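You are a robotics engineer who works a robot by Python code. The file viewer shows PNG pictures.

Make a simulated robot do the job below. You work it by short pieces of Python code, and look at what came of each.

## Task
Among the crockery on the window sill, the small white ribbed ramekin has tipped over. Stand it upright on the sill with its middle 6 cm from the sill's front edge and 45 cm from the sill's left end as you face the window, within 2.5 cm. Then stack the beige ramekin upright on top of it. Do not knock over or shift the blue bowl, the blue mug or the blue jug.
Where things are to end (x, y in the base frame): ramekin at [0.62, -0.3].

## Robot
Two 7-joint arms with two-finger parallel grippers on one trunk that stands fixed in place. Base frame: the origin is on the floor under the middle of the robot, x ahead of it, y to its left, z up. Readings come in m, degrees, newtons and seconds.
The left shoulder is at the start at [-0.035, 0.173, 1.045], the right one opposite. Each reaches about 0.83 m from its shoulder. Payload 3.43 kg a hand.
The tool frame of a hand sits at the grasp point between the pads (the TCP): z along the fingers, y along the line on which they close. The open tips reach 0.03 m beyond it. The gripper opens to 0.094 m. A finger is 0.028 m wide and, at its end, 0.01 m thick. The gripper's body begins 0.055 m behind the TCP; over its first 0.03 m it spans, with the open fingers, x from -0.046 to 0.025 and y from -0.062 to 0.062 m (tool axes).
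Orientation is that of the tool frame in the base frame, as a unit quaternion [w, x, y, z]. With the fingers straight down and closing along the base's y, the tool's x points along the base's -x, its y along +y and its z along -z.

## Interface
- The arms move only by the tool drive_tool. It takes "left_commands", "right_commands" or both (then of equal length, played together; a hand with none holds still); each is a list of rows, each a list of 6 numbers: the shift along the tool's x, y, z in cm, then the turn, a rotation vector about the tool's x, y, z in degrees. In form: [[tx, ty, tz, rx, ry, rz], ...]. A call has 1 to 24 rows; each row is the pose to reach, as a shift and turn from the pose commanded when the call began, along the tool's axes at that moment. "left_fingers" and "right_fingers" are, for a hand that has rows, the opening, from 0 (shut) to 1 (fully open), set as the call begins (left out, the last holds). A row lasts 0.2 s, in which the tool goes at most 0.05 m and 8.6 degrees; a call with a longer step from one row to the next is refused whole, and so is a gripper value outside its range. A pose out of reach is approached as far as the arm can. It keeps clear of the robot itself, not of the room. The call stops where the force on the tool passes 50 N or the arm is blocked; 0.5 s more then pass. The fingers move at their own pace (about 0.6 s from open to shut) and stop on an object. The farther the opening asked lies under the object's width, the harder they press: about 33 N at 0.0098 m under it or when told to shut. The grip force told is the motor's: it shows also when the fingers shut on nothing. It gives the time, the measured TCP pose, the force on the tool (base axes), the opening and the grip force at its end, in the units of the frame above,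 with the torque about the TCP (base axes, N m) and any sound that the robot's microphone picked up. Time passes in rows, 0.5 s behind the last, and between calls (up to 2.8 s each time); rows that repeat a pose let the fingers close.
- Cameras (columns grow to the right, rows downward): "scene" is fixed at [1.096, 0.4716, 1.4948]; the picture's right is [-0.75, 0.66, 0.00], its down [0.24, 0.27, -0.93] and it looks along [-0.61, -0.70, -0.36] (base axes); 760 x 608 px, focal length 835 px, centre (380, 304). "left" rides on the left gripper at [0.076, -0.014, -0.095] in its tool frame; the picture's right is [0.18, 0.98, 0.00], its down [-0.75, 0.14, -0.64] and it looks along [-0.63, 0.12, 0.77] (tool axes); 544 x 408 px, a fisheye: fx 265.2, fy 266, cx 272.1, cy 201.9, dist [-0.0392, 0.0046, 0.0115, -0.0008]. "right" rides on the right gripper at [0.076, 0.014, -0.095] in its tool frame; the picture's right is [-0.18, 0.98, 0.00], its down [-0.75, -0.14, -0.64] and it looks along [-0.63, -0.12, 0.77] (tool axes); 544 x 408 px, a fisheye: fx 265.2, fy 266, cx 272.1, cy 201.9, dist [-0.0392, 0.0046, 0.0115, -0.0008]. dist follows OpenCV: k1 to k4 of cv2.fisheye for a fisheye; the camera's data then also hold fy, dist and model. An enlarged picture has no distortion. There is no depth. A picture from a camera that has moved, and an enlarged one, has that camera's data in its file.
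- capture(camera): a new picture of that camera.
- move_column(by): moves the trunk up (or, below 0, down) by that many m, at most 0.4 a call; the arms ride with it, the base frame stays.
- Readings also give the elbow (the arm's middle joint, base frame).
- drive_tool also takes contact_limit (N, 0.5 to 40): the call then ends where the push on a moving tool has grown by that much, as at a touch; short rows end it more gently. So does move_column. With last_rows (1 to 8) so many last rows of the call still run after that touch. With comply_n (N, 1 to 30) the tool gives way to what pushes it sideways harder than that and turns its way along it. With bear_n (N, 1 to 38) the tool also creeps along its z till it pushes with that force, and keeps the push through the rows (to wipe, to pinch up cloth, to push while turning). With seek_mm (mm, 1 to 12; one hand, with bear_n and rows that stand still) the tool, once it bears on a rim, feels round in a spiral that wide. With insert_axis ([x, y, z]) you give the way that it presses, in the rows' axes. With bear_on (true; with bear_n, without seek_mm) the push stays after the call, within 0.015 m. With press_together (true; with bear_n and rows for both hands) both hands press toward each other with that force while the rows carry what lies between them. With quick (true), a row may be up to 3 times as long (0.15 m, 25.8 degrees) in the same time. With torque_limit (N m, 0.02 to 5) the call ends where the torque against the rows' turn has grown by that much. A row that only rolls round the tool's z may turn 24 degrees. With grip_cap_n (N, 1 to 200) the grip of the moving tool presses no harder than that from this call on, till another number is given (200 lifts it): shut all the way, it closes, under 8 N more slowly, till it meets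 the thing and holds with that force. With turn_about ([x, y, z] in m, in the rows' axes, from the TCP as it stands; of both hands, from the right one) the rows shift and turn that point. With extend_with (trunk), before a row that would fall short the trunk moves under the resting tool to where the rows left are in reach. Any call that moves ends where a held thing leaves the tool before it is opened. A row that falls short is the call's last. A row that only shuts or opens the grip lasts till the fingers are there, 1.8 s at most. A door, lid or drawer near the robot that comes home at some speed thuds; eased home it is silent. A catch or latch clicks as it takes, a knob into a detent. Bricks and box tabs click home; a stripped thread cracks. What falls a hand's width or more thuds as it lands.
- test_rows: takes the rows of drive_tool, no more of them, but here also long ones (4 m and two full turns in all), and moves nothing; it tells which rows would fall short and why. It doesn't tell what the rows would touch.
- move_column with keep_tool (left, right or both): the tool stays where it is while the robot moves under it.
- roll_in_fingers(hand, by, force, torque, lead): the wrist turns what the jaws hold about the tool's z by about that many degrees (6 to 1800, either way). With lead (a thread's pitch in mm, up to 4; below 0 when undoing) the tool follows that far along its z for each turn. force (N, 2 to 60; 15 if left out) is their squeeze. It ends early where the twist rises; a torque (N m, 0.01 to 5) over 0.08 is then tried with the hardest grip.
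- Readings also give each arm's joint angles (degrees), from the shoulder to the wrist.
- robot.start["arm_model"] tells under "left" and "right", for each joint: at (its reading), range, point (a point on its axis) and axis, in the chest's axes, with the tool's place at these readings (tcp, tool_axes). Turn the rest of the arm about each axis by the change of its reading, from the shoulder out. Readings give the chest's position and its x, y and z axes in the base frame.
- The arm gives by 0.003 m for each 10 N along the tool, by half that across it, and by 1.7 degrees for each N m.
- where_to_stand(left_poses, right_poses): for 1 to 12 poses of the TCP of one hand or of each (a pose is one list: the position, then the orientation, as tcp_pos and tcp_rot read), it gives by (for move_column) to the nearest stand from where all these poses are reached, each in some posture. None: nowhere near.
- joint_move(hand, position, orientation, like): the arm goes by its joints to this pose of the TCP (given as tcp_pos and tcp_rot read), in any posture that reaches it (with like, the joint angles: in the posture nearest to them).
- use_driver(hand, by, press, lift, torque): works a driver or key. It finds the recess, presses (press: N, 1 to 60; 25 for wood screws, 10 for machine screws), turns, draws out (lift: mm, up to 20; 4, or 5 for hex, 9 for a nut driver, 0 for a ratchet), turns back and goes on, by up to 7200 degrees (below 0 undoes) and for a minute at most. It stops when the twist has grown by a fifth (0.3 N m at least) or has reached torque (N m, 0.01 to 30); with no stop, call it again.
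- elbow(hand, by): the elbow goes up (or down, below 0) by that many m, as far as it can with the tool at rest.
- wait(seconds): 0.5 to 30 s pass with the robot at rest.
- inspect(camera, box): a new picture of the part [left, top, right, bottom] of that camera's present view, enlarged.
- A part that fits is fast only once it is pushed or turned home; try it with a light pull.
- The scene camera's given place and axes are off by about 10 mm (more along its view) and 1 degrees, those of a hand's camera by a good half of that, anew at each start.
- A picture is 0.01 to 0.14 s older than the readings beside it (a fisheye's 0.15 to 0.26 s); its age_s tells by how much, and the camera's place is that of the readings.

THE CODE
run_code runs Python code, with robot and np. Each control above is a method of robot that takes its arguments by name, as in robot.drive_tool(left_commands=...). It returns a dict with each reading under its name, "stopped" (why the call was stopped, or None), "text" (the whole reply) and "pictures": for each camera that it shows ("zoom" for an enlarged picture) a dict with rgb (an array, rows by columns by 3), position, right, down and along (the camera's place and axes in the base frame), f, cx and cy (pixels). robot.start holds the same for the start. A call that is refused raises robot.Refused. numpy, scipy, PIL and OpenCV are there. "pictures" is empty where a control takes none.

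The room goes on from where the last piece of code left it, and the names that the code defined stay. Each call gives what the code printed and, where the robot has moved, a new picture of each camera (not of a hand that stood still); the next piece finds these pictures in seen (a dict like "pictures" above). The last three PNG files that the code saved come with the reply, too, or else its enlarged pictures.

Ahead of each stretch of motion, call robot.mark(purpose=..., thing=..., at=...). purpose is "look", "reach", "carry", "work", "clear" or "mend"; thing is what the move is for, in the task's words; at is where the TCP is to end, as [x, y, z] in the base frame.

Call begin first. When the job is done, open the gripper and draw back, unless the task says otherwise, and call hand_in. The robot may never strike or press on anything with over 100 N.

Request:
begin()

```text
The code runs in /workdir/runs/start0.
time: 0.0
left_tcp_pos: [0.2974, -0.0041, 1.2811]
left_tcp_rot: [0.0, -0.001, 1.0, 0.0]
left_contact_force: [-0.3, 0.3, -0.2]
left_moment: [0.0, 0.03, -0.03]
left_grip_width: 0.0942
left_finger_force: 0.0
left_joint angles: [-63.4, 23.2, -24.7, 55.9, -10.1, 111.1, 35.9]
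left_elbow: [0.0784, 0.1482, 1.346]
right_tcp_pos: [0.2274, -0.1915, 1.2821]
right_tcp_rot: [0.0, 0.0, 1.0, 0.0]
right_contact_force: [-0.8, -0.6, -0.1]
right_moment: [0.03, 0.01, -0.03]
right_grip_width: 0.0942
right_finger_force: 0.1
right_joint angles: [11.8, -11.4, 34.5, 82.1, -15.0, 108.9, 16.3]
right_elbow: [-0.0362, -0.2602, 1.3565]
trunk travel left (down, up): [-0.318, 0.017]
chest position: [-0.0651, 0.0005, 1.0485]
chest axes: [[0.9952, 0.0004, -0.098], [-0.0004, 1.0, 0.0], [0.098, 0.0, 0.9952]]
at 0 s; pictures: scene, right, left
```

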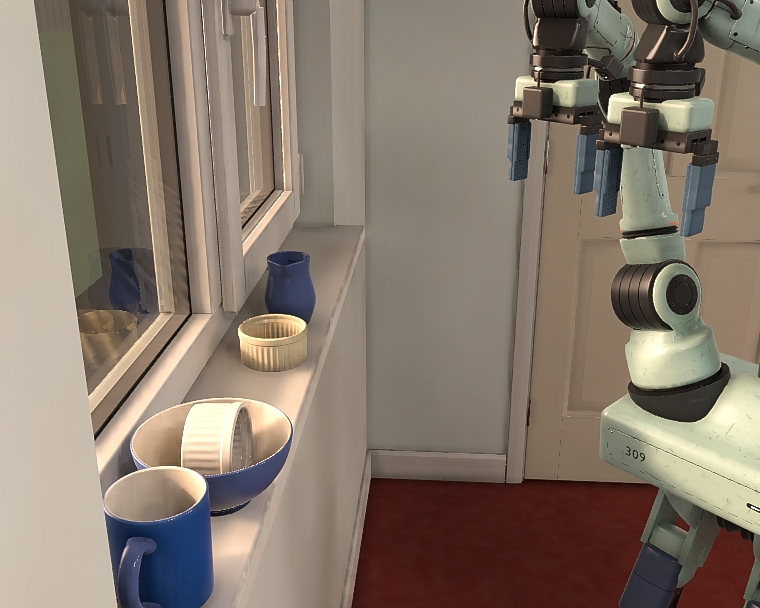

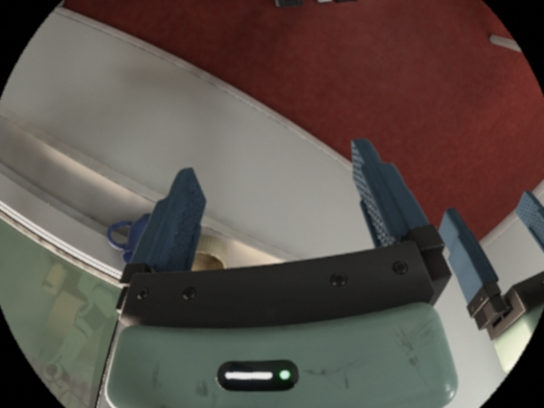

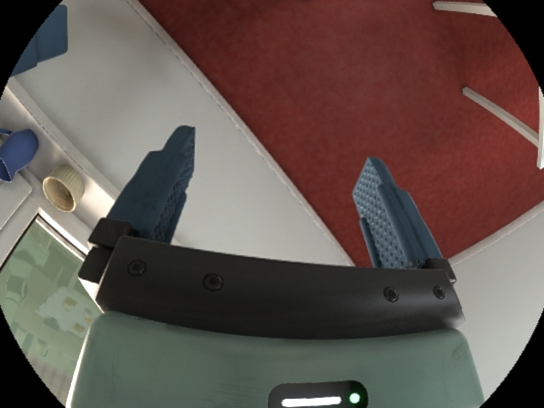

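```python
import json
from PIL import Image
s=robot.start
for k,v in s.items():
    if k not in('pictures',): print(k, v if k!='text' else '')
for c,p in s['pictures'].items():
    print(c,{k:v for k,v in p.items() if k!='rgb'})
z=robot.inspect(camera='scene',box=[90,370,330,562])
print({k:v for k,v in z['pictures']['zoom'].items() if k!='rgb'})
z2=robot.inspect(camera='scene',box=[200,230,390,382])
```

```text
stopped None
text 
time 0.0
left_tcp_pos [0.2974, -0.0041, 1.2811]
left_tcp_rot [0.0, -0.001, 1.0, 0.0]
left_contact_force [-0.3, 0.3, -0.2]
left_moment [0.0, 0.03, -0.03]
left_grip_width 0.0942
left_finger_force 0.0
left_joint angles [-63.4, 23.2, -24.7, 55.9, -10.1, 111.1, 35.9]
left_elbow [0.0784, 0.1482, 1.346]
right_tcp_pos [0.2274, -0.1915, 1.2821]
right_tcp_rot [0.0, 0.0, 1.0, 0.0]
right_contact_force [-0.8, -0.6, -0.1]
right_moment [0.03, 0.01, -0.03]
right_grip_width 0.0942
right_finger_force 0.1
right_joint angles [11.8, -11.4, 34.5, 82.1, -15.0, 108.9, 16.3]
right_elbow [-0.0362, -0.2602, 1.3565]
trunk travel left (down, up) [-0.318, 0.017]
chest position [-0.0651, 0.0005, 1.0485]
chest axes [[0.9952, 0.0004, -0.098], [-0.0004, 1.0, 0.0], [0.098, 0.0, 0.9952]]
arm_model {'left': {'at': [-63.39, 23.23, -24.67, 55.87, -10.1, 111.08, 35.9], 'range': [[-129.0, 129.0], [-84.0, 118.0], [-147.0, 147.0], [2.0, 147.0], [-164.0, 164.0], [-115.0, 115.0], [-172.0, 172.0]], 'point': [[0.03, 0.1192, -0.1485], [0.03, 0.1734, 0.0], [0.0471, 0.1719, 0.0952], [0.1135, 0.1452, 0.3122], [0.1721, 0.1056, 0.3851], [0.3174, -0.0048, 0.4726], [0.3242, -0.0049, 0.4029]], 'axis': [[0.0, 0.3429, 0.9394], [0.8941, 0.4207, -0.1536], [-0.1767, 0.0162, -0.9842], [0.6407, 0.761, -0.1025], [-0.7177, 0.546, -0.4323], [0.5829, 0.8106, 0.0562], [-0.0975, 0.0011, 0.9952]], 'slides': [False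, False, False, False, False, False, False], 'tcp': [0.3374, -0.0051, 0.2686], 'tool_axes': [[-0.9952, -0.001, -0.0975], [-0.0009, 1.0, -0.0012], [0.0975, -0.0011, -0.9952]]}, 'right': {'at': [11.84, -11.42, 34.51, 82.09, -15.03, 108.94, 16.29], 'range': [[-129.0, 129.0], [-84.0, 118.0], [-147.0, 147.0], [2.0, 147.0], [-164.0, 164.0], [-115.0, 115.0], [-172.0, 172.0]], 'point': [[0.03, -0.1192, -0.1485], [0.03, -0.1734, 0.0], [0.0113, -0.2023, 0.0904], [-0.0003, -0.2585, 0.3115], [0.0715, -0.2452, 0.3823], [0.2478, -0.1916, 0.4657], [0.2547, -0.1915, 0.3961]], 'axis': [[0.0, 0.3429, -0.9394], [0.2051, 0.9194, 0.3356], [-0.1938, -0.298, 0.9347], [-0.3745, 0.9031, 0.2103], [0.8715, 0.2653, 0.4124], [-0.2795, 0.9598, -0.0269], [0.0982, 0.0007, -0.9952]], 'slides': [False, False, False, False, False, False, False], 'tcp': [0.268, -0.1914, 0.2617], 'tool_axes': [[-0.9952, -0.0002, -0.0982], [-0.0003, 1.0, 0.0007], [0.0982, 0.0007, -0.9952]]}}
scene {'position': array([1.096 , 0.4716, 1.4948]), 'right': array([-0.7535,  0.6574,  0.    ]), 'down': array([ 0.2374,  0.2721, -0.9325]), 'along': array([-0.6131, -0.7027, -0.3611]), 'f': 835.2, 'cx': 380.0, 'cy': 304.0, 'age_s': 0.031}
right {'position': array([ 0.1528, -0.1765,  1.3756]), 'right': array([0.1841, 0.9829, 0.0011]), 'down': array([ 0.7531, -0.1416,  0.6425]), 'along': array([ 0.6317, -0.1174, -0.7663]), 'f': 265.2, 'cx': 272.1, 'cy': 201.9, 'fy': 266.0, 'dist': array([-0.0392,  0.0046,  0.0115, -0.0008]), 'model': 'fisheye', 'age_s': 0.249}
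left {'position': array([ 0.2211, -0.0188,  1.3766]), 'right': array([-0.1848,  0.9828, -0.0011]), 'down': array([0.754 , 0.1426, 0.6413]), 'along': array([ 0.6304,  0.1177, -0.7673]), 'f': 265.2, 'cx': 272.1, 'cy': 201.9, 'fy': 266.0, 'dist': array([-0.0392,  0.0046,  0.0115, -0.0008]), 'model': 'fisheye', 'age_s': 0.189}
{'position': array([1.096 , 0.4716, 1.4948]), 'right': array([-0.7535,  0.6574,  0.    ]), 'down': array([ 0.2374,  0.2721, -0.9325]), 'along': array([-0.6131, -0.7027, -0.3611]), 'f': 2644.9, 'cx': 918.3, 'cy': -209.0, 'age_s': 0.031}
at 0 s; pictures: 002_zoom.png, 003_zoom.png
```

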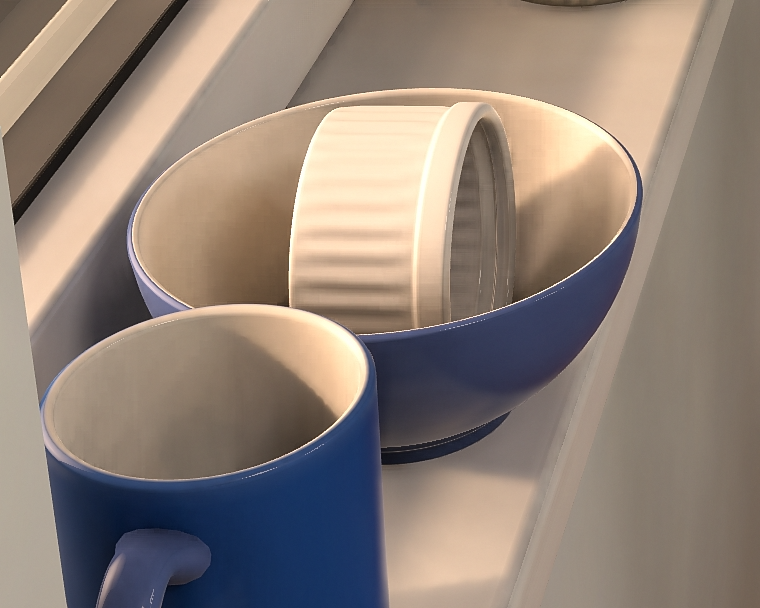

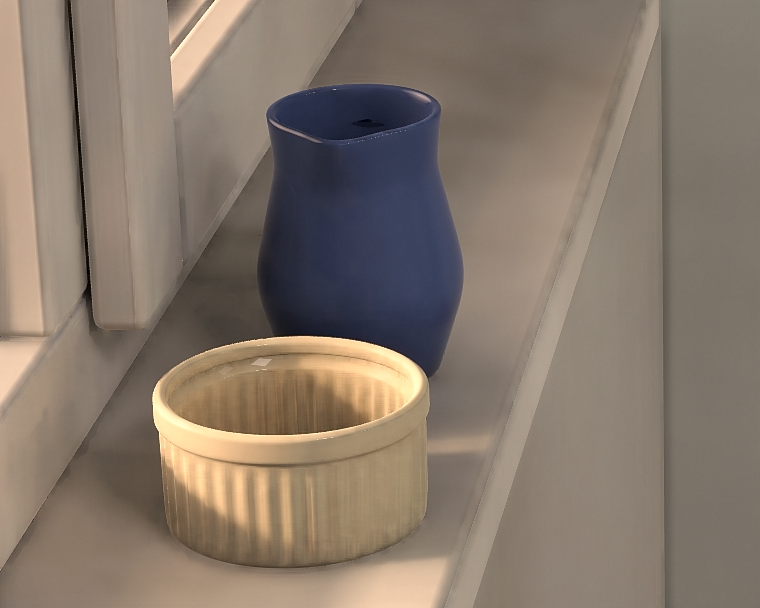

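```python
import cv2
from scipy.spatial.transform import Rotation as Rot
from scipy.optimize import least_squares
np.set_printoptions(precision=4,suppress=True)
def ray(p,u,v):
    if p.get('model')=='fisheye':
        K=np.array([[p['f'],0,p['cx']],[0,p['fy'],p['cy']],[0,0,1.]])
        xd=(u-p['cx'])/p['f']; yd=(v-p['cy'])/p['fy']; rd=np.hypot(xd,yd); k=p['dist']
        th=rd
        for i in range(20):
            fth=th*(1+k[0]*th**2+k[1]*th**4+k[2]*th**6+k[3]*th**8)-rd
            d=1+3*k[0]*th**2+5*k[1]*th**4+7*k[2]*th**6+9*k[3]*th**8
            th-=fth/d
        c=np.array([np.sin(th)*xd/max(rd,1e-9),np.sin(th)*yd/max(rd,1e-9),np.cos(th)])
    else:
        c=np.array([(u-p['cx'])/p['f'],(v-p['cy'])/p.get('fy',p['f']),1.])
    d=c[0]*np.array(p['right'])+c[1]*np.array(p['down'])+c[2]*np.array(p['along'])
    return np.array(p['position']),d/np.linalg.norm(d)
def proj(p,X):
    X=np.atleast_2d(X)-np.array(p['position'])
    c=np.stack([X@np.array(p['right']),X@np.array(p['down']),X@np.array(p['along'])],1)
    if p.get('model')=='fisheye':
        r=np.hypot(c[:,0],c[:,1]); th=np.arctan2(r,c[:,2]);k=p['dist']
        rd=th*(1+k[0]*th**2+k[1]*th**4+k[2]*th**6+k[3]*th**8)
        return np.stack([p['cx']+p['f']*rd*c[:,0]/r,p['cy']+p['fy']*rd*c[:,1]/r],1)
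    return np.stack([p['cx']+p['f']*c[:,0]/c[:,2],p['cy']+p.get('fy',p['f'])*c[:,1]/c[:,2]],1)
def onz(p,u,v,z):
    o,d=ray(p,u,v); return o+d*(z-o[2])/d[2]
def tri(*obs):
    A=np.zeros((3,3));b=np.zeros(3)
    for p,u,v in obs:
        o,d=ray(p,u,v);M=np.eye(3)-np.outer(d,d);A+=M;b+=M@o
    X=np.linalg.solve(A,b)
    return X,[np.linalg.norm(np.cross(X-ray(p,u,v)[0],ray(p,u,v)[1])) for p,u,v in obs]
P0=s['pictures']; Zbowl=z['pictures']['zoom']; Zbeige=z2['pictures']['zoom']
ZL=robot.inspect(camera='left',box=[0,110,150,240])['pictures']['zoom']
ZR=robot.inspect(camera='right',box=[90,190,250,310])['pictures']['zoom']
for q in (ZL,ZR): print({k:v for k,v in q.items() if k!='rgb'},q['rgb'].shape)
```

```text
{'position': array([ 0.2211, -0.0188,  1.3766]), 'right': array([-0.1848,  0.9828, -0.0011]), 'down': array([0.754 , 0.1426, 0.6413]), 'along': array([ 0.6304,  0.1177, -0.7673]), 'f': 391.2, 'cx': 740.6, 'cy': 348.3, 'age_s': 0.189} (544, 544, 3)
{'position': array([ 0.1528, -0.1765,  1.3756]), 'right': array([0.1841, 0.9829, 0.0011]), 'down': array([ 0.7531, -0.1416,  0.6425]), 'along': array([ 0.6317, -0.1174, -0.7663]), 'f': 656.0, 'cx': 598.7, 'cy': 112.6, 'age_s': 0.249} (544, 544, 3)
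at 0 s; pictures: 004_zoom.png, 005_zoom.png
```

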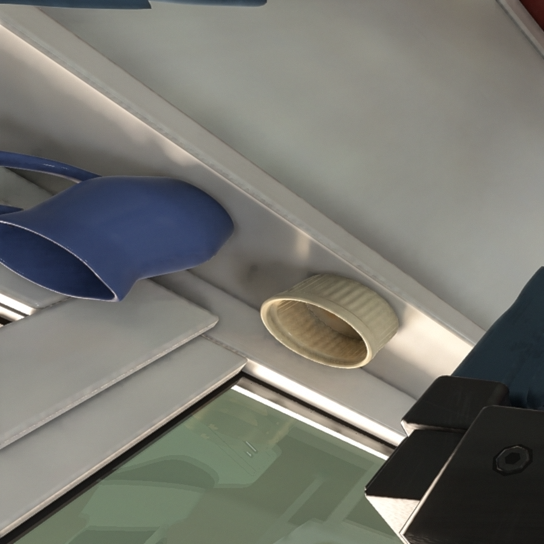

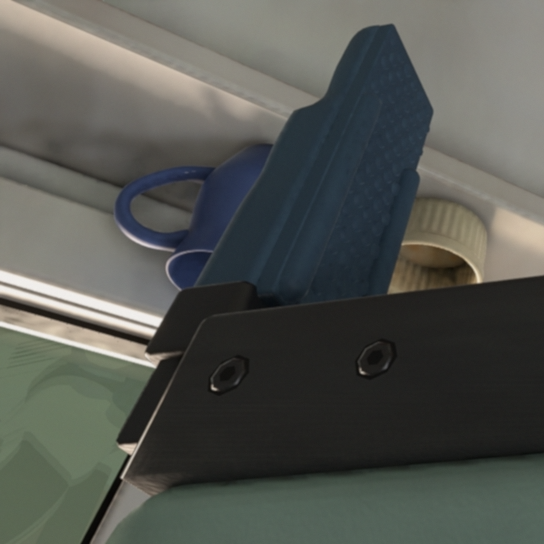

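```python
print('beige rim',tri((Zbeige,291,389),(ZL,315,331)))
print('spout',tri((Zbeige,328,142),(ZL,117,299)))
print('corner',tri((Zbeige,140,329),(ZL,218,320)))
Image.fromarray(P0['scene']['rgb']).resize((1520,1216),Image.LANCZOS).save('a.png')
```

```text
beige rim (array([ 0.5318, -0.3916,  1.0668]), [np.float64(0.0005037020311990491), np.float64(0.0005037020311991)])
spout (array([ 0.4689, -0.4566,  1.123 ]), [np.float64(0.0008367240836754975), np.float64(0.0008367240836753456)])
corner (array([ 0.536 , -0.4797,  1.064 ]), [np.float64(0.0017471052540927016), np.float64(0.001747105254092494)])
at 0 s; pictures: a.png
```

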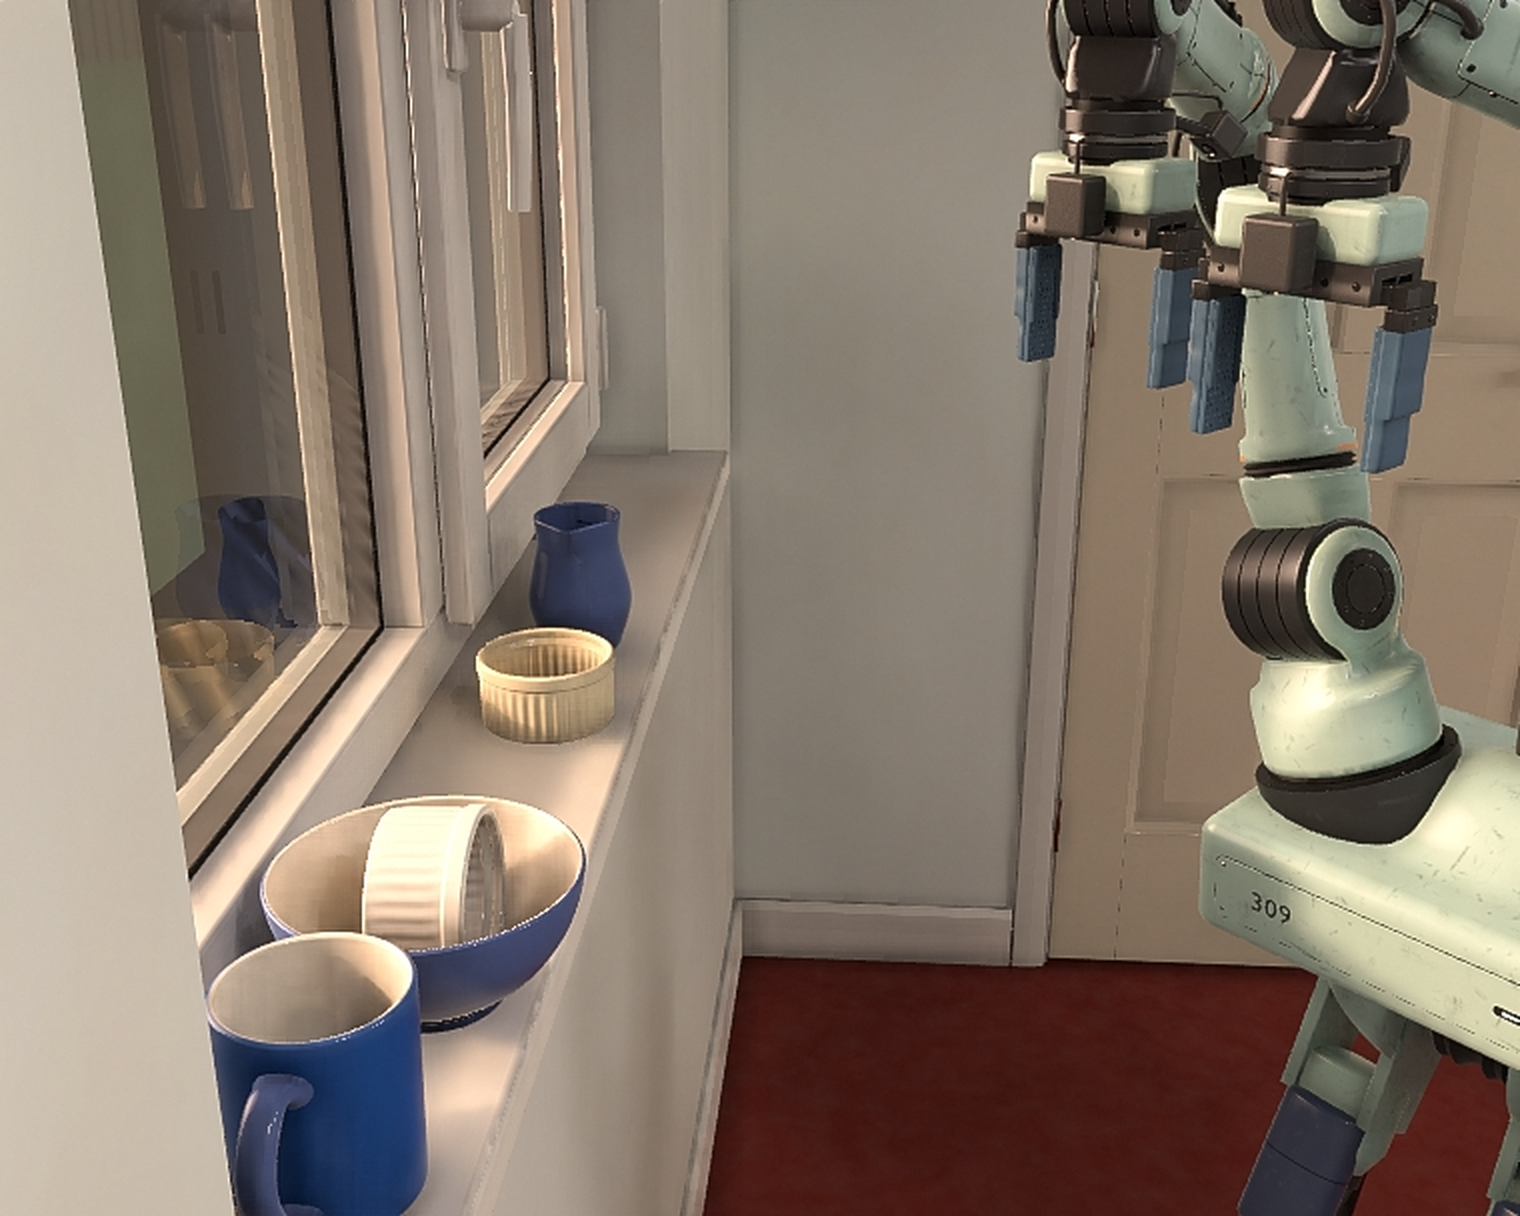

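```python
S=P0['scene']
def plane(p,a,b):
    o,d1=ray(p,*a);_,d2=ray(p,*b);n=np.cross(d1,d2);n/=np.linalg.norm(n);return n,n@o
for zz in (1.0,1.02,1.04):
    print(zz,'scene edge',onz(Zbeige,645,0,zz),onz(Zbeige,443,606,zz),onz(Zbowl,715,0,zz),onz(Zbowl,500,606,zz))
    print('   left',onz(ZL,20,40,zz),onz(ZL,470,345,zz), 'right',onz(ZR,60,25,zz),onz(ZR,540,222,zz))
    print('   back',onz(Zbeige,0,572,zz),onz(Zbeige,355,10,zz),onz(Zbowl,285,108,zz))
ZL2=robot.inspect(camera='left',box=[30,150,110,225])['pictures']['zoom']
ZW=robot.inspect(camera='scene',box=[155,385,281,486])['pictures']['zoom']
ZT=robot.inspect(camera='scene',box=[100,0,380,224])['pictures']['zoom']
```

```text
1.0 scene edge [-0.0007 -0.846   1.    ] [ 0.5117 -0.3375  1.    ] [ 0.4855 -0.3611  1.    ] [ 0.7749 -0.08    1.    ]
   left [ 0.3327 -0.5538  1.    ] [ 0.5879 -0.2936  1.    ] right [ 0.3201 -0.5753  1.    ] [ 0.5749 -0.307   1.    ]
   back [ 0.6091 -0.4566  1.    ] [ 0.1265 -0.9319  1.    ] [ 0.673  -0.3943  1.    ]
1.02 scene edge [ 0.0437 -0.7927  1.02  ] [ 0.5353 -0.3048  1.02  ] [ 0.5102 -0.3275  1.02  ] [ 0.7879 -0.0577  1.02  ]
   left [ 0.3268 -0.5254  1.02  ] [ 0.5684 -0.279   1.02  ] right [ 0.3112 -0.554   1.02  ] [ 0.5524 -0.3     1.02  ]
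   back [ 0.6288 -0.4191  1.02  ] [ 0.1657 -0.8751  1.02  ] [ 0.6901 -0.3593  1.02  ]
1.04 scene edge [ 0.088  -0.7395  1.04  ] [ 0.5589 -0.2721  1.04  ] [ 0.5349 -0.2938  1.04  ] [ 0.8009 -0.0354  1.04  ]
   left [ 0.3209 -0.4969  1.04  ] [ 0.5489 -0.2644  1.04  ] right [ 0.3023 -0.5328  1.04  ] [ 0.5299 -0.2931  1.04  ]
   back [ 0.6485 -0.3816  1.04  ] [ 0.2049 -0.8184  1.04  ] [ 0.7072 -0.3243  1.04  ]
at 0 s; pictures: 006_zoom.png, 007_zoom.png, 008_zoom.png
```

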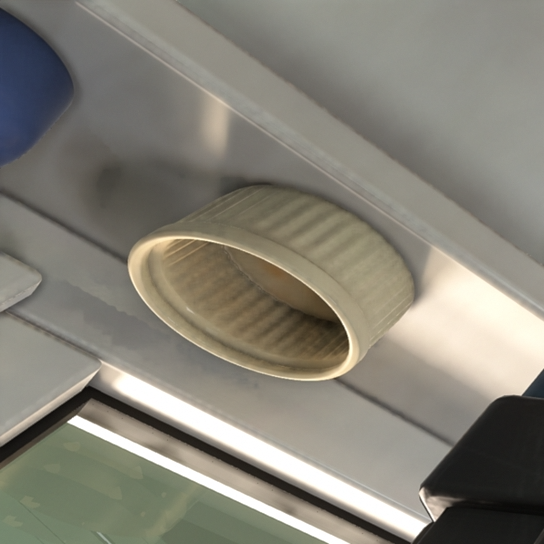

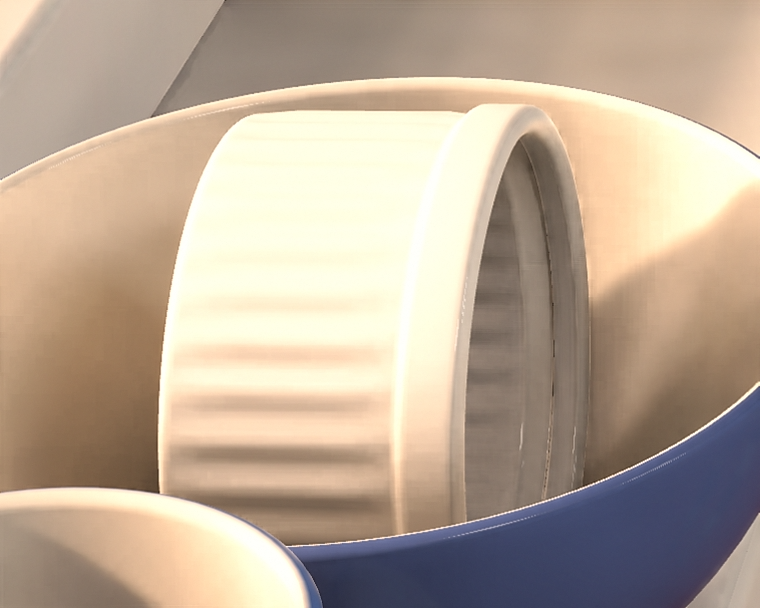

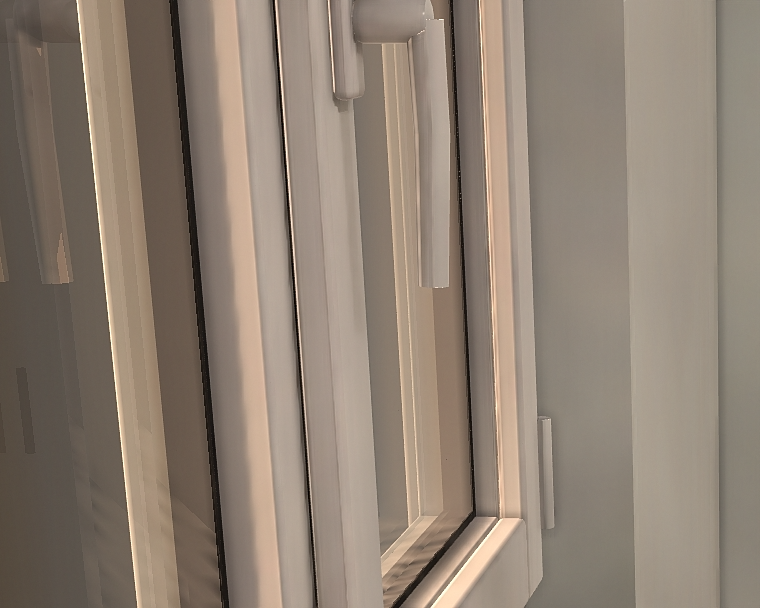

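```python
def circ(c,r,n=(0,0,1),N=720):
    n=np.array(n,float);n/=np.linalg.norm(n)
    a=np.cross(n,[0.3,0.5,0.81]);a/=np.linalg.norm(a);b=np.cross(n,a)
    t=np.linspace(0,2*np.pi,N)
    return np.array(c)+r*(np.outer(np.cos(t),a)+np.outer(np.sin(t),b))
def cres(p,C,pts):
    q=proj(p,C);pts=np.array(pts,float)
    a=q[:-1];b=q[1:];ab=b-a
    out=[]
    for x in pts:
        t=np.clip(((x-a)*ab).sum(1)/((ab*ab).sum(1)+1e-12),0,1)
        dv=x-(a+t[:,None]*ab);d=np.linalg.norm(dv,axis=1);i=d.argmin()
        out.append(d[i]*np.sign(ab[i,0]*dv[i,1]-ab[i,1]*dv[i,0]))
    return np.array(out)
def draw(p,curves,name,scale=1,pts=None):
    im=cv2.resize(p['rgb'].copy(),None,fx=scale,fy=scale,interpolation=cv2.INTER_CUBIC)
    cols=[(255,0,0),(0,200,0),(0,0,255),(255,0,255),(0,200,200),(255,140,0)]
    for i,C in enumerate(curves):
        q=(proj(p,C)+0.5)*scale-0.5
        cv2.polylines(im,[np.round(q*16).astype(np.int32)],False,cols[i%6],1,cv2.LINE_AA,4)
    Image.fromarray(im).save(name)
# beige
rimS=[(153,398),(175,365),(220,344),(290,336),(360,343),(410,361),(429,388),(400,420),(350,437),(290,444),(230,440),(180,424)]
baseS=[(168,527),(195,549),(240,564),(290,568),(345,562),(395,544),(424,517)]
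rimL=[(128,262),(140,297),(180,337),(240,368),(310,380),(350,370)]
baseL=[(262,184),(310,193),(360,219),(400,256),(414,290)]
def f(x):
    cx,cy,zt,r,zb,rb=x
    return np.r_[cres(Zbeige,circ([cx,cy,zt],r),rimS),cres(Zbeige,circ([cx,cy,zb],rb),baseS),cres(ZL2,circ([cx,cy,zt],r),rimL),cres(ZL2,circ([cx,cy,zb],rb),baseL)]
r=least_squares(f,[.532,-.392,1.067,.046,1.02,.043],x_scale=.01);print('beige',r.x,np.abs(r.fun).max())
zs=r.x[4]-0.002
rimB=[(127,238),(150,185),(220,135),(300,104),(430,88),(540,103),(610,137),(643,195),(620,245),(560,283),(470,317),(380,335),(190,307),(145,278)]
footB=[(385,464),(430,460),(470,447),(500,427)]
def f(x):
    cx,cy,zt,r,rb=x
    return np.r_[cres(Zbowl,circ([cx,cy,zt],r),rimB),cres(Zbowl,circ([cx,cy,zs+.001],rb),footB)]
rb=least_squares(f,[.76,-.16,1.08,.08,.04],x_scale=.01);print('bowl',rb.x,np.abs(rb.fun).max())
```

```text
beige [ 0.5341 -0.388   1.0687  0.0458  1.0237  0.0429] 4.210372956791369
bowl [ 0.7566 -0.1605  1.0912  0.075   0.0366] 4.769325678220137
at 0 s; pictures: none, as the robot has not moved
```

```python
wb=[(243,118),(215,150),(190,215),(170,300),(160,390),(160,480)]
wstep=[(468,110),(440,160),(418,240),(402,330),(395,430),(397,520)]
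wout=[(530,105),(555,130),(578,200),(589,290),(591,380),(584,480)]
win=[(522,135),(500,170),(480,250),(468,350),(464,440),(466,520)]
def ax(az,el): return np.array([np.cos(el)*np.cos(az),np.cos(el)*np.sin(az),np.sin(el)])
for R in (0.038,0.042,0.0458):
    def cur(x):
        c=x[:3];a=ax(x[3],x[4]);H,rb_,hs,ri=x[5:9]
        return [circ(c-a*H,rb_,a),circ(c-a*hs,R,a),circ(c-a*.002,R,a),circ(c,ri,a)]
    def f(x):
        C=cur(x)
        return np.r_[cres(ZW,C[0],wb),cres(ZW,C[1],wstep),cres(ZW,C[2],wout),cres(ZW,C[3],win)]
    rw=least_squares(f,[.74,-.145,1.08,np.radians(135),0,.045,.042,.01,.04],x_scale=[.01]*3+[.1,.1]+[.01]*4)
    x=rw.x;print(R,x[:3],np.degrees(x[3:5]),x[5:],np.abs(rw.fun).max(),'centre',x[:3]-ax(x[3],x[4])*x[5]/2)
draw(ZW,cur(x),'a.png')
```

```text
0.038 [ 0.8069 -0.0195  1.1554] [134.5289   2.0243] [0.0375 0.0368 0.0077 0.036 ] 2.3706274934313183 centre [ 0.8201 -0.0329  1.1547]
0.042 [ 0.777  -0.0705  1.1201] [134.6625   1.9646] [0.0413 0.0407 0.0085 0.0397] 2.315671078369674 centre [ 0.7915 -0.0852  1.1194]
0.0458 [ 0.7487 -0.119   1.0866] [134.7731   1.9111] [0.0449 0.0443 0.0092 0.0432] 2.2623339612067688 centre [ 0.7645 -0.1349  1.0858]
at 0 s; pictures: a.png
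```

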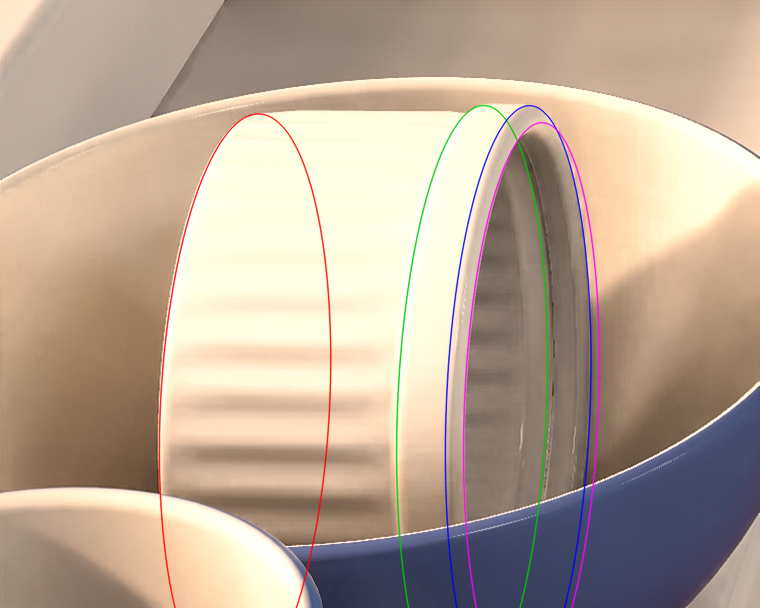

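```python
U=np.array([1,1,0])/2**.5; N=np.array([1,-1,0])/2**.5; Zv=np.array([0,0,1.])
def q2R(q): return Rot.from_quat([q[1],q[2],q[3],q[0]]).as_matrix()
def R2q(R):
    q=Rot.from_matrix(R).as_quat();return [float(q[3]),float(q[0]),float(q[1]),float(q[2])]
def graspR(mouth,rhat,th):
    t=np.cross(mouth,rhat); d=-np.cos(th)*mouth+np.sin(th)*t; y=-rhat
    return np.stack([np.cross(y,d),y,d],1)
mc=np.array([.741,-.133,1.08])
for ph in (0,20,40,60):
    row=[]
    for th in (0,15,30,45):
        rh=np.cos(np.radians(ph))*Zv+np.sin(np.radians(ph))*U
        R=graspR(-N,rh,np.radians(th));p=mc+.043*rh-.008*R[:,2]
        w=robot.where_to_stand(right_poses=[list(map(float,p))+R2q(R)])
        row.append(w.get('by'))
    print(ph,row)
print(w)
for az in (-45,-20,0):
    row=[]
    for th in (0,15,30,45):
        t=ax(np.radians(az),0);rh=np.cross(t,Zv)
        R=graspR(Zv,rh,np.radians(th));p=np.array([.62,-.3,1.069])+.043*rh-.008*R[:,2]
        w=robot.where_to_stand(right_poses=[list(map(float,p))+R2q(R)])
        row.append(w.get('by'))
    print('place',az,row)
ZG=robot.inspect(camera='scene',box=[490,0,760,250])['pictures']['zoom']
```

```text
0 [None, None, 0.0, 0.0]
20 [None, None, None, None]
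40 [None, None, None, None]
60 [None, None, None, None]
{'stopped': None, 'text': 'by: None', 'by': None, 'pictures': {}}
place -45 [None, None, None, 0.0]
place -20 [None, None, None, 0.0]
place 0 [None, None, None, 0.0]
at 0 s; pictures: scene, 037_zoom.png
```

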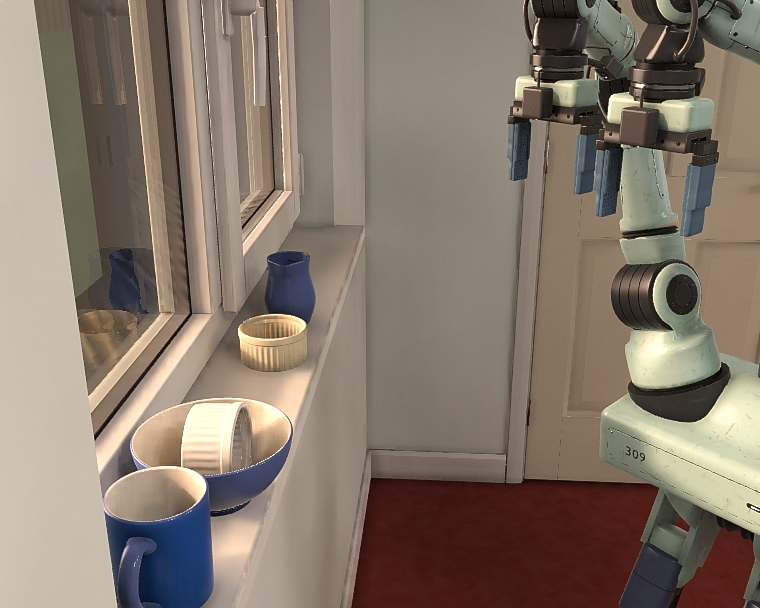

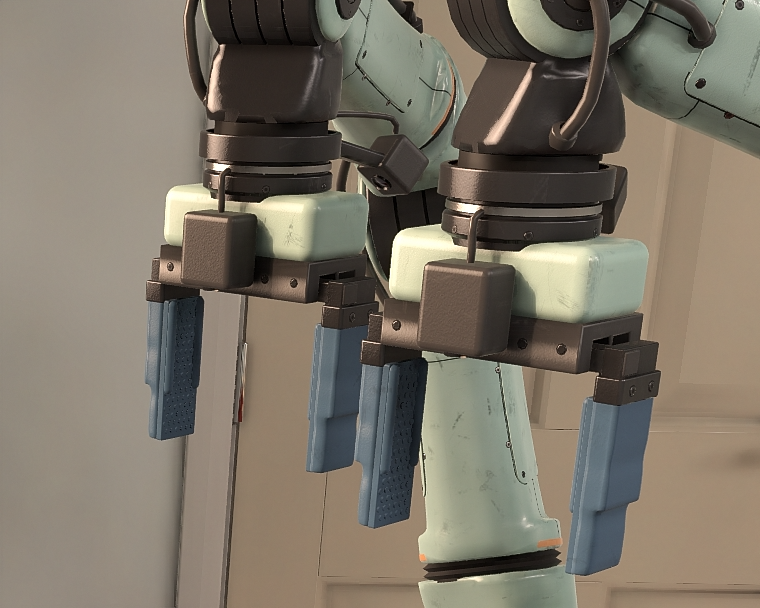

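```python
AM=s['arm_model']
chest=(np.array(s['chest position']),np.array(s['chest axes']).T)
def fk(side,q,ch=None,full=False):
    ch=ch or chest
    m=AM[side];R=np.eye(3);t=np.zeros(3);pts=[]
    for i in range(7):
        a=np.array(m['axis'][i]);a/=np.linalg.norm(a);p=np.array(m['point'][i])
        pts.append(ch[0]+ch[1]@(R@p+t))
        Ri=Rot.from_rotvec(a*np.radians(q[i]-m['at'][i])).as_matrix()
        t=R@(p-Ri@p)+t;R=R@Ri
    P=ch[0]+ch[1]@(R@np.array(m['tcp'])+t);RR=ch[1]@R@np.array(m['tool_axes']).T
    return (P,RR,np.array(pts)) if full else (P,RR)
def ik(side,p,R,q0,ch=None,w=1e-5):
    lo,hi=np.array(AM[side]['range']).T
    def f(q):
        P,RR=fk(side,q,ch);return np.r_[P-p,.2*Rot.from_matrix(RR@R.T).as_rotvec(),w*(q-q0)]
    r=least_squares(f,np.clip(q0,lo+1,hi-1),bounds=(lo,hi),x_scale=30.)
    return r.x,np.linalg.norm(r.fun[:6])
for sd in('left','right'):
    P,RR,pts=fk(sd,s[sd+'_joint angles'],full=True);print(P,'\n',pts)
    print([ (e,round(np.linalg.norm(np.diff(fk(sd,[0,0,0,e,0,0,0],full=True)[2][[1,5]],axis=0)),4)) for e in (2,10,20,30,40)],np.linalg.norm(P-pts[5]))
SH={sd:fk(sd,s[sd+'_joint angles'],full=True)[2][1] for sd in('left','right')}
def wd(sd,p,R): return np.linalg.norm(p-.205*R[:,2]-SH[sd])
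for sd in('left','right'):
  print(sd)
  for ph in (-40,-20,0,10,20,30,40,60):
    row=[]
    for th in (0,15,30,45,60):
        rh=np.cos(np.radians(ph))*Zv+np.sin(np.radians(ph))*U
        R=graspR(-N,rh,np.radians(th));p=mc+.043*rh-.008*R[:,2]
        row.append(wd(sd,p,R))
    print(ph,np.array(row))
  for az in (-45,-30,-20,0,20):
    row=[]
    for th in (0,15,30,40,45,50,60):
        t=ax(np.radians(az),0);rh=np.cross(t,Zv)
        R=graspR(Zv,rh,np.radians(th));p=np.array([.62,-.3,1.069])+.043*rh-.008*R[:,2]
        row.append(wd(sd,p,R))
    print('place',az,np.array(row))
```

```text
[ 0.2969 -0.0042  1.2828] 
 [[-0.0498  0.1197  0.8978]
 [-0.0353  0.1739  1.0456]
 [-0.009   0.1725  1.1386]
 [ 0.0783  0.1459  1.3481]
 [ 0.1438  0.1063  1.4149]
 [ 0.2971 -0.0039  1.4877]
 [ 0.297  -0.004   1.4177]]
[(2, np.float64(0.6212)), (10, np.float64(0.6238)), (20, np.float64(0.6229)), (30, np.float64(0.6173)), (40, np.float64(0.6069))] 0.20498102843360036
[ 0.2275 -0.1905  1.2826] 
 [[-0.0497 -0.1187  0.8978]
 [-0.0352 -0.1729  1.0456]
 [-0.0449 -0.2018  1.1374]
 [-0.0347 -0.2581  1.3585]
 [ 0.0437 -0.2447  1.4219]
 [ 0.2273 -0.1909  1.4876]
 [ 0.2274 -0.1907  1.4177]]
[(2, np.float64(0.6211)), (10, np.float64(0.6238)), (20, np.float64(0.6229)), (30, np.float64(0.6173)), (40, np.float64(0.6069))] 0.20500054185393554
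left
-40 [0.6347 0.6193 0.6227 0.6444 0.6812]
-20 [0.6419 0.6224 0.6219 0.6404 0.6751]
0 [0.6496 0.6296 0.6284 0.6462 0.6802]
10 [0.6533 0.6345 0.6342 0.6525 0.6867]
20 [0.6569 0.64   0.6413 0.6608 0.6957]
30 [0.6602 0.6459 0.6496 0.6708 0.7066]
40 [0.663  0.652  0.6587 0.6821 0.7191]
60 [0.6672 0.6643 0.6781 0.7069 0.7471]
place -45 [0.8371 0.7825 0.7276 0.6927 0.6762 0.6608 0.6334]
place -30 [0.8479 0.7936 0.7391 0.7045 0.6882 0.6729 0.6458]
place -20 [0.8549 0.8029 0.7509 0.718  0.7025 0.688  0.6624]
place 0 [0.8675 0.8246 0.7821 0.7555 0.7431 0.7315 0.7112]
place 20 [0.8771 0.8479 0.8194 0.8017 0.7936 0.786  0.7726]
right
-40 [0.6333 0.5978 0.5761 0.5711 0.5837]
-20 [0.6453 0.6024 0.5729 0.5608 0.5683]
0 [0.6585 0.6144 0.5835 0.5699 0.5759]
10 [0.665  0.6227 0.5934 0.5812 0.5879]
20 [0.6711 0.632  0.6059 0.5963 0.6046]
30 [0.6768 0.6422 0.6205 0.6145 0.6252]
40 [0.6818 0.6527 0.6365 0.6351 0.6487]
60 [0.6893 0.6739 0.6706 0.6798 0.7004]
place -45 [0.6863 0.6401 0.5932 0.5632 0.5491 0.5357 0.5118]
place -30 [0.696  0.6439 0.5905 0.5562 0.5399 0.5244 0.4967]
place -20 [0.703  0.649  0.5937 0.558  0.541  0.5249 0.496 ]
place 0 [0.717  0.6645 0.6109 0.5765 0.5602 0.5447 0.5171]
place 20 [0.7299 0.685  0.6399 0.6113 0.5978 0.5852 0.5627]
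at 0 s; pictures: none, as the robot has not moved
```

```python
def gboxes(op):
    h=op/2;B=[]
    for sg in(1,-1):
        for (z0,z1,t0,t1,xw) in((0,.03,0,.010,.014),(-.055,0,0,.015,.014),(-.08,-.055,0,.016,.014)):
            ys=sorted([sg*(h+t0),sg*(h+t1)]);B.append((np.array([-xw,ys[0],z0]),np.array([xw,ys[1],z1])))
    B.append((np.array([-.022,-.055,-.094]),np.array([.022,.055,-.068])))
    B.append((np.array([-.026,-.056,-.127]),np.array([.026,.056,-.094])))
    B.append((np.array([-.046,-.02,-.118]),np.array([-.02,.02,-.075])))
    B.append((np.array([-.042,-.042,-.22]),np.array([.042,.042,-.127])))
    B.append((np.array([.055,-.006,-.135]),np.array([.11,.036,-.08])))
    return B
def boxlines(p,R,B):
    out=[]
    for lo,hi in B:
        c=np.array([[x,y,z] for x in(lo[0],hi[0]) for y in(lo[1],hi[1]) for z in(lo[2],hi[2])])
        out.append(p+c[[0,1,3,2,0,4,5,1,5,7,3,7,6,2,6,4]]@R.T)
    return out
draw(ZG,boxlines(np.array(s['right_tcp_pos']),q2R(s['right_tcp_rot']),gboxes(.094))+boxlines(np.array(s['left_tcp_pos']),q2R(s['left_tcp_rot']),gboxes(.094)[:-1]),'a.png',2)
draw(P0['right'],boxlines(np.array(s['right_tcp_pos']),q2R(s['right_tcp_rot']),[b for i,b in enumerate(gboxes(.094)) if i in(0,1,3,4)]),'b.png',2)
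def rel(p0,R0,p,R): return [float(v) for v in np.r_[R0.T@(p-p0)*100,np.degrees(Rot.from_matrix(R0.T@R).as_rotvec())]]
pR=np.array(s['right_tcp_pos']);RR0=q2R(s['right_tcp_rot'])
for ph in (10,20,30,35):
    rh=np.cos(np.radians(ph))*Zv+np.sin(np.radians(ph))*U
    R=graspR(-N,rh,np.radians(45));p=mc+.043*rh-.008*R[:,2]
    print(ph,wd('right',p,R),robot.test_rows(right_commands=[rel(pR,RR0,p-.12*R[:,2],R),rel(pR,RR0,p,R)])['text'])
```

```text
10 0.5811783868643587 right hand would fall short: row 1, 2 (row 1: the arm would meet the other arm; short by 0.245 m and 70.0 degrees; another posture of the arm reaches the last pose; with extend_with the robot looks for a place from which the rows are in reach)
20 0.5963044406802978 right hand would fall short: row 1, 2 (row 1: the arm would meet the other arm; short by 0.248 m and 71.0 degrees; another posture of the arm reaches the last pose; with extend_with the robot looks for a place from which the rows are in reach)
30 0.61452788624398 right hand would fall short: row 1, 2 (row 1: the arm would meet the other arm; short by 0.256 m and 72.0 degrees; another posture of the arm reaches the last pose; with extend_with the robot looks for a place from which the rows are in reach)
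35 0.6245541359765447 right hand would fall short: row 1, 2 (row 1: the arm would meet the other arm; short by 0.26 m and 73.0 degrees; another posture of the arm reaches the last pose; with extend_with the robot looks for a place from which the rows are in reach)
at 0 s; pictures: scene, a.png, b.png
```

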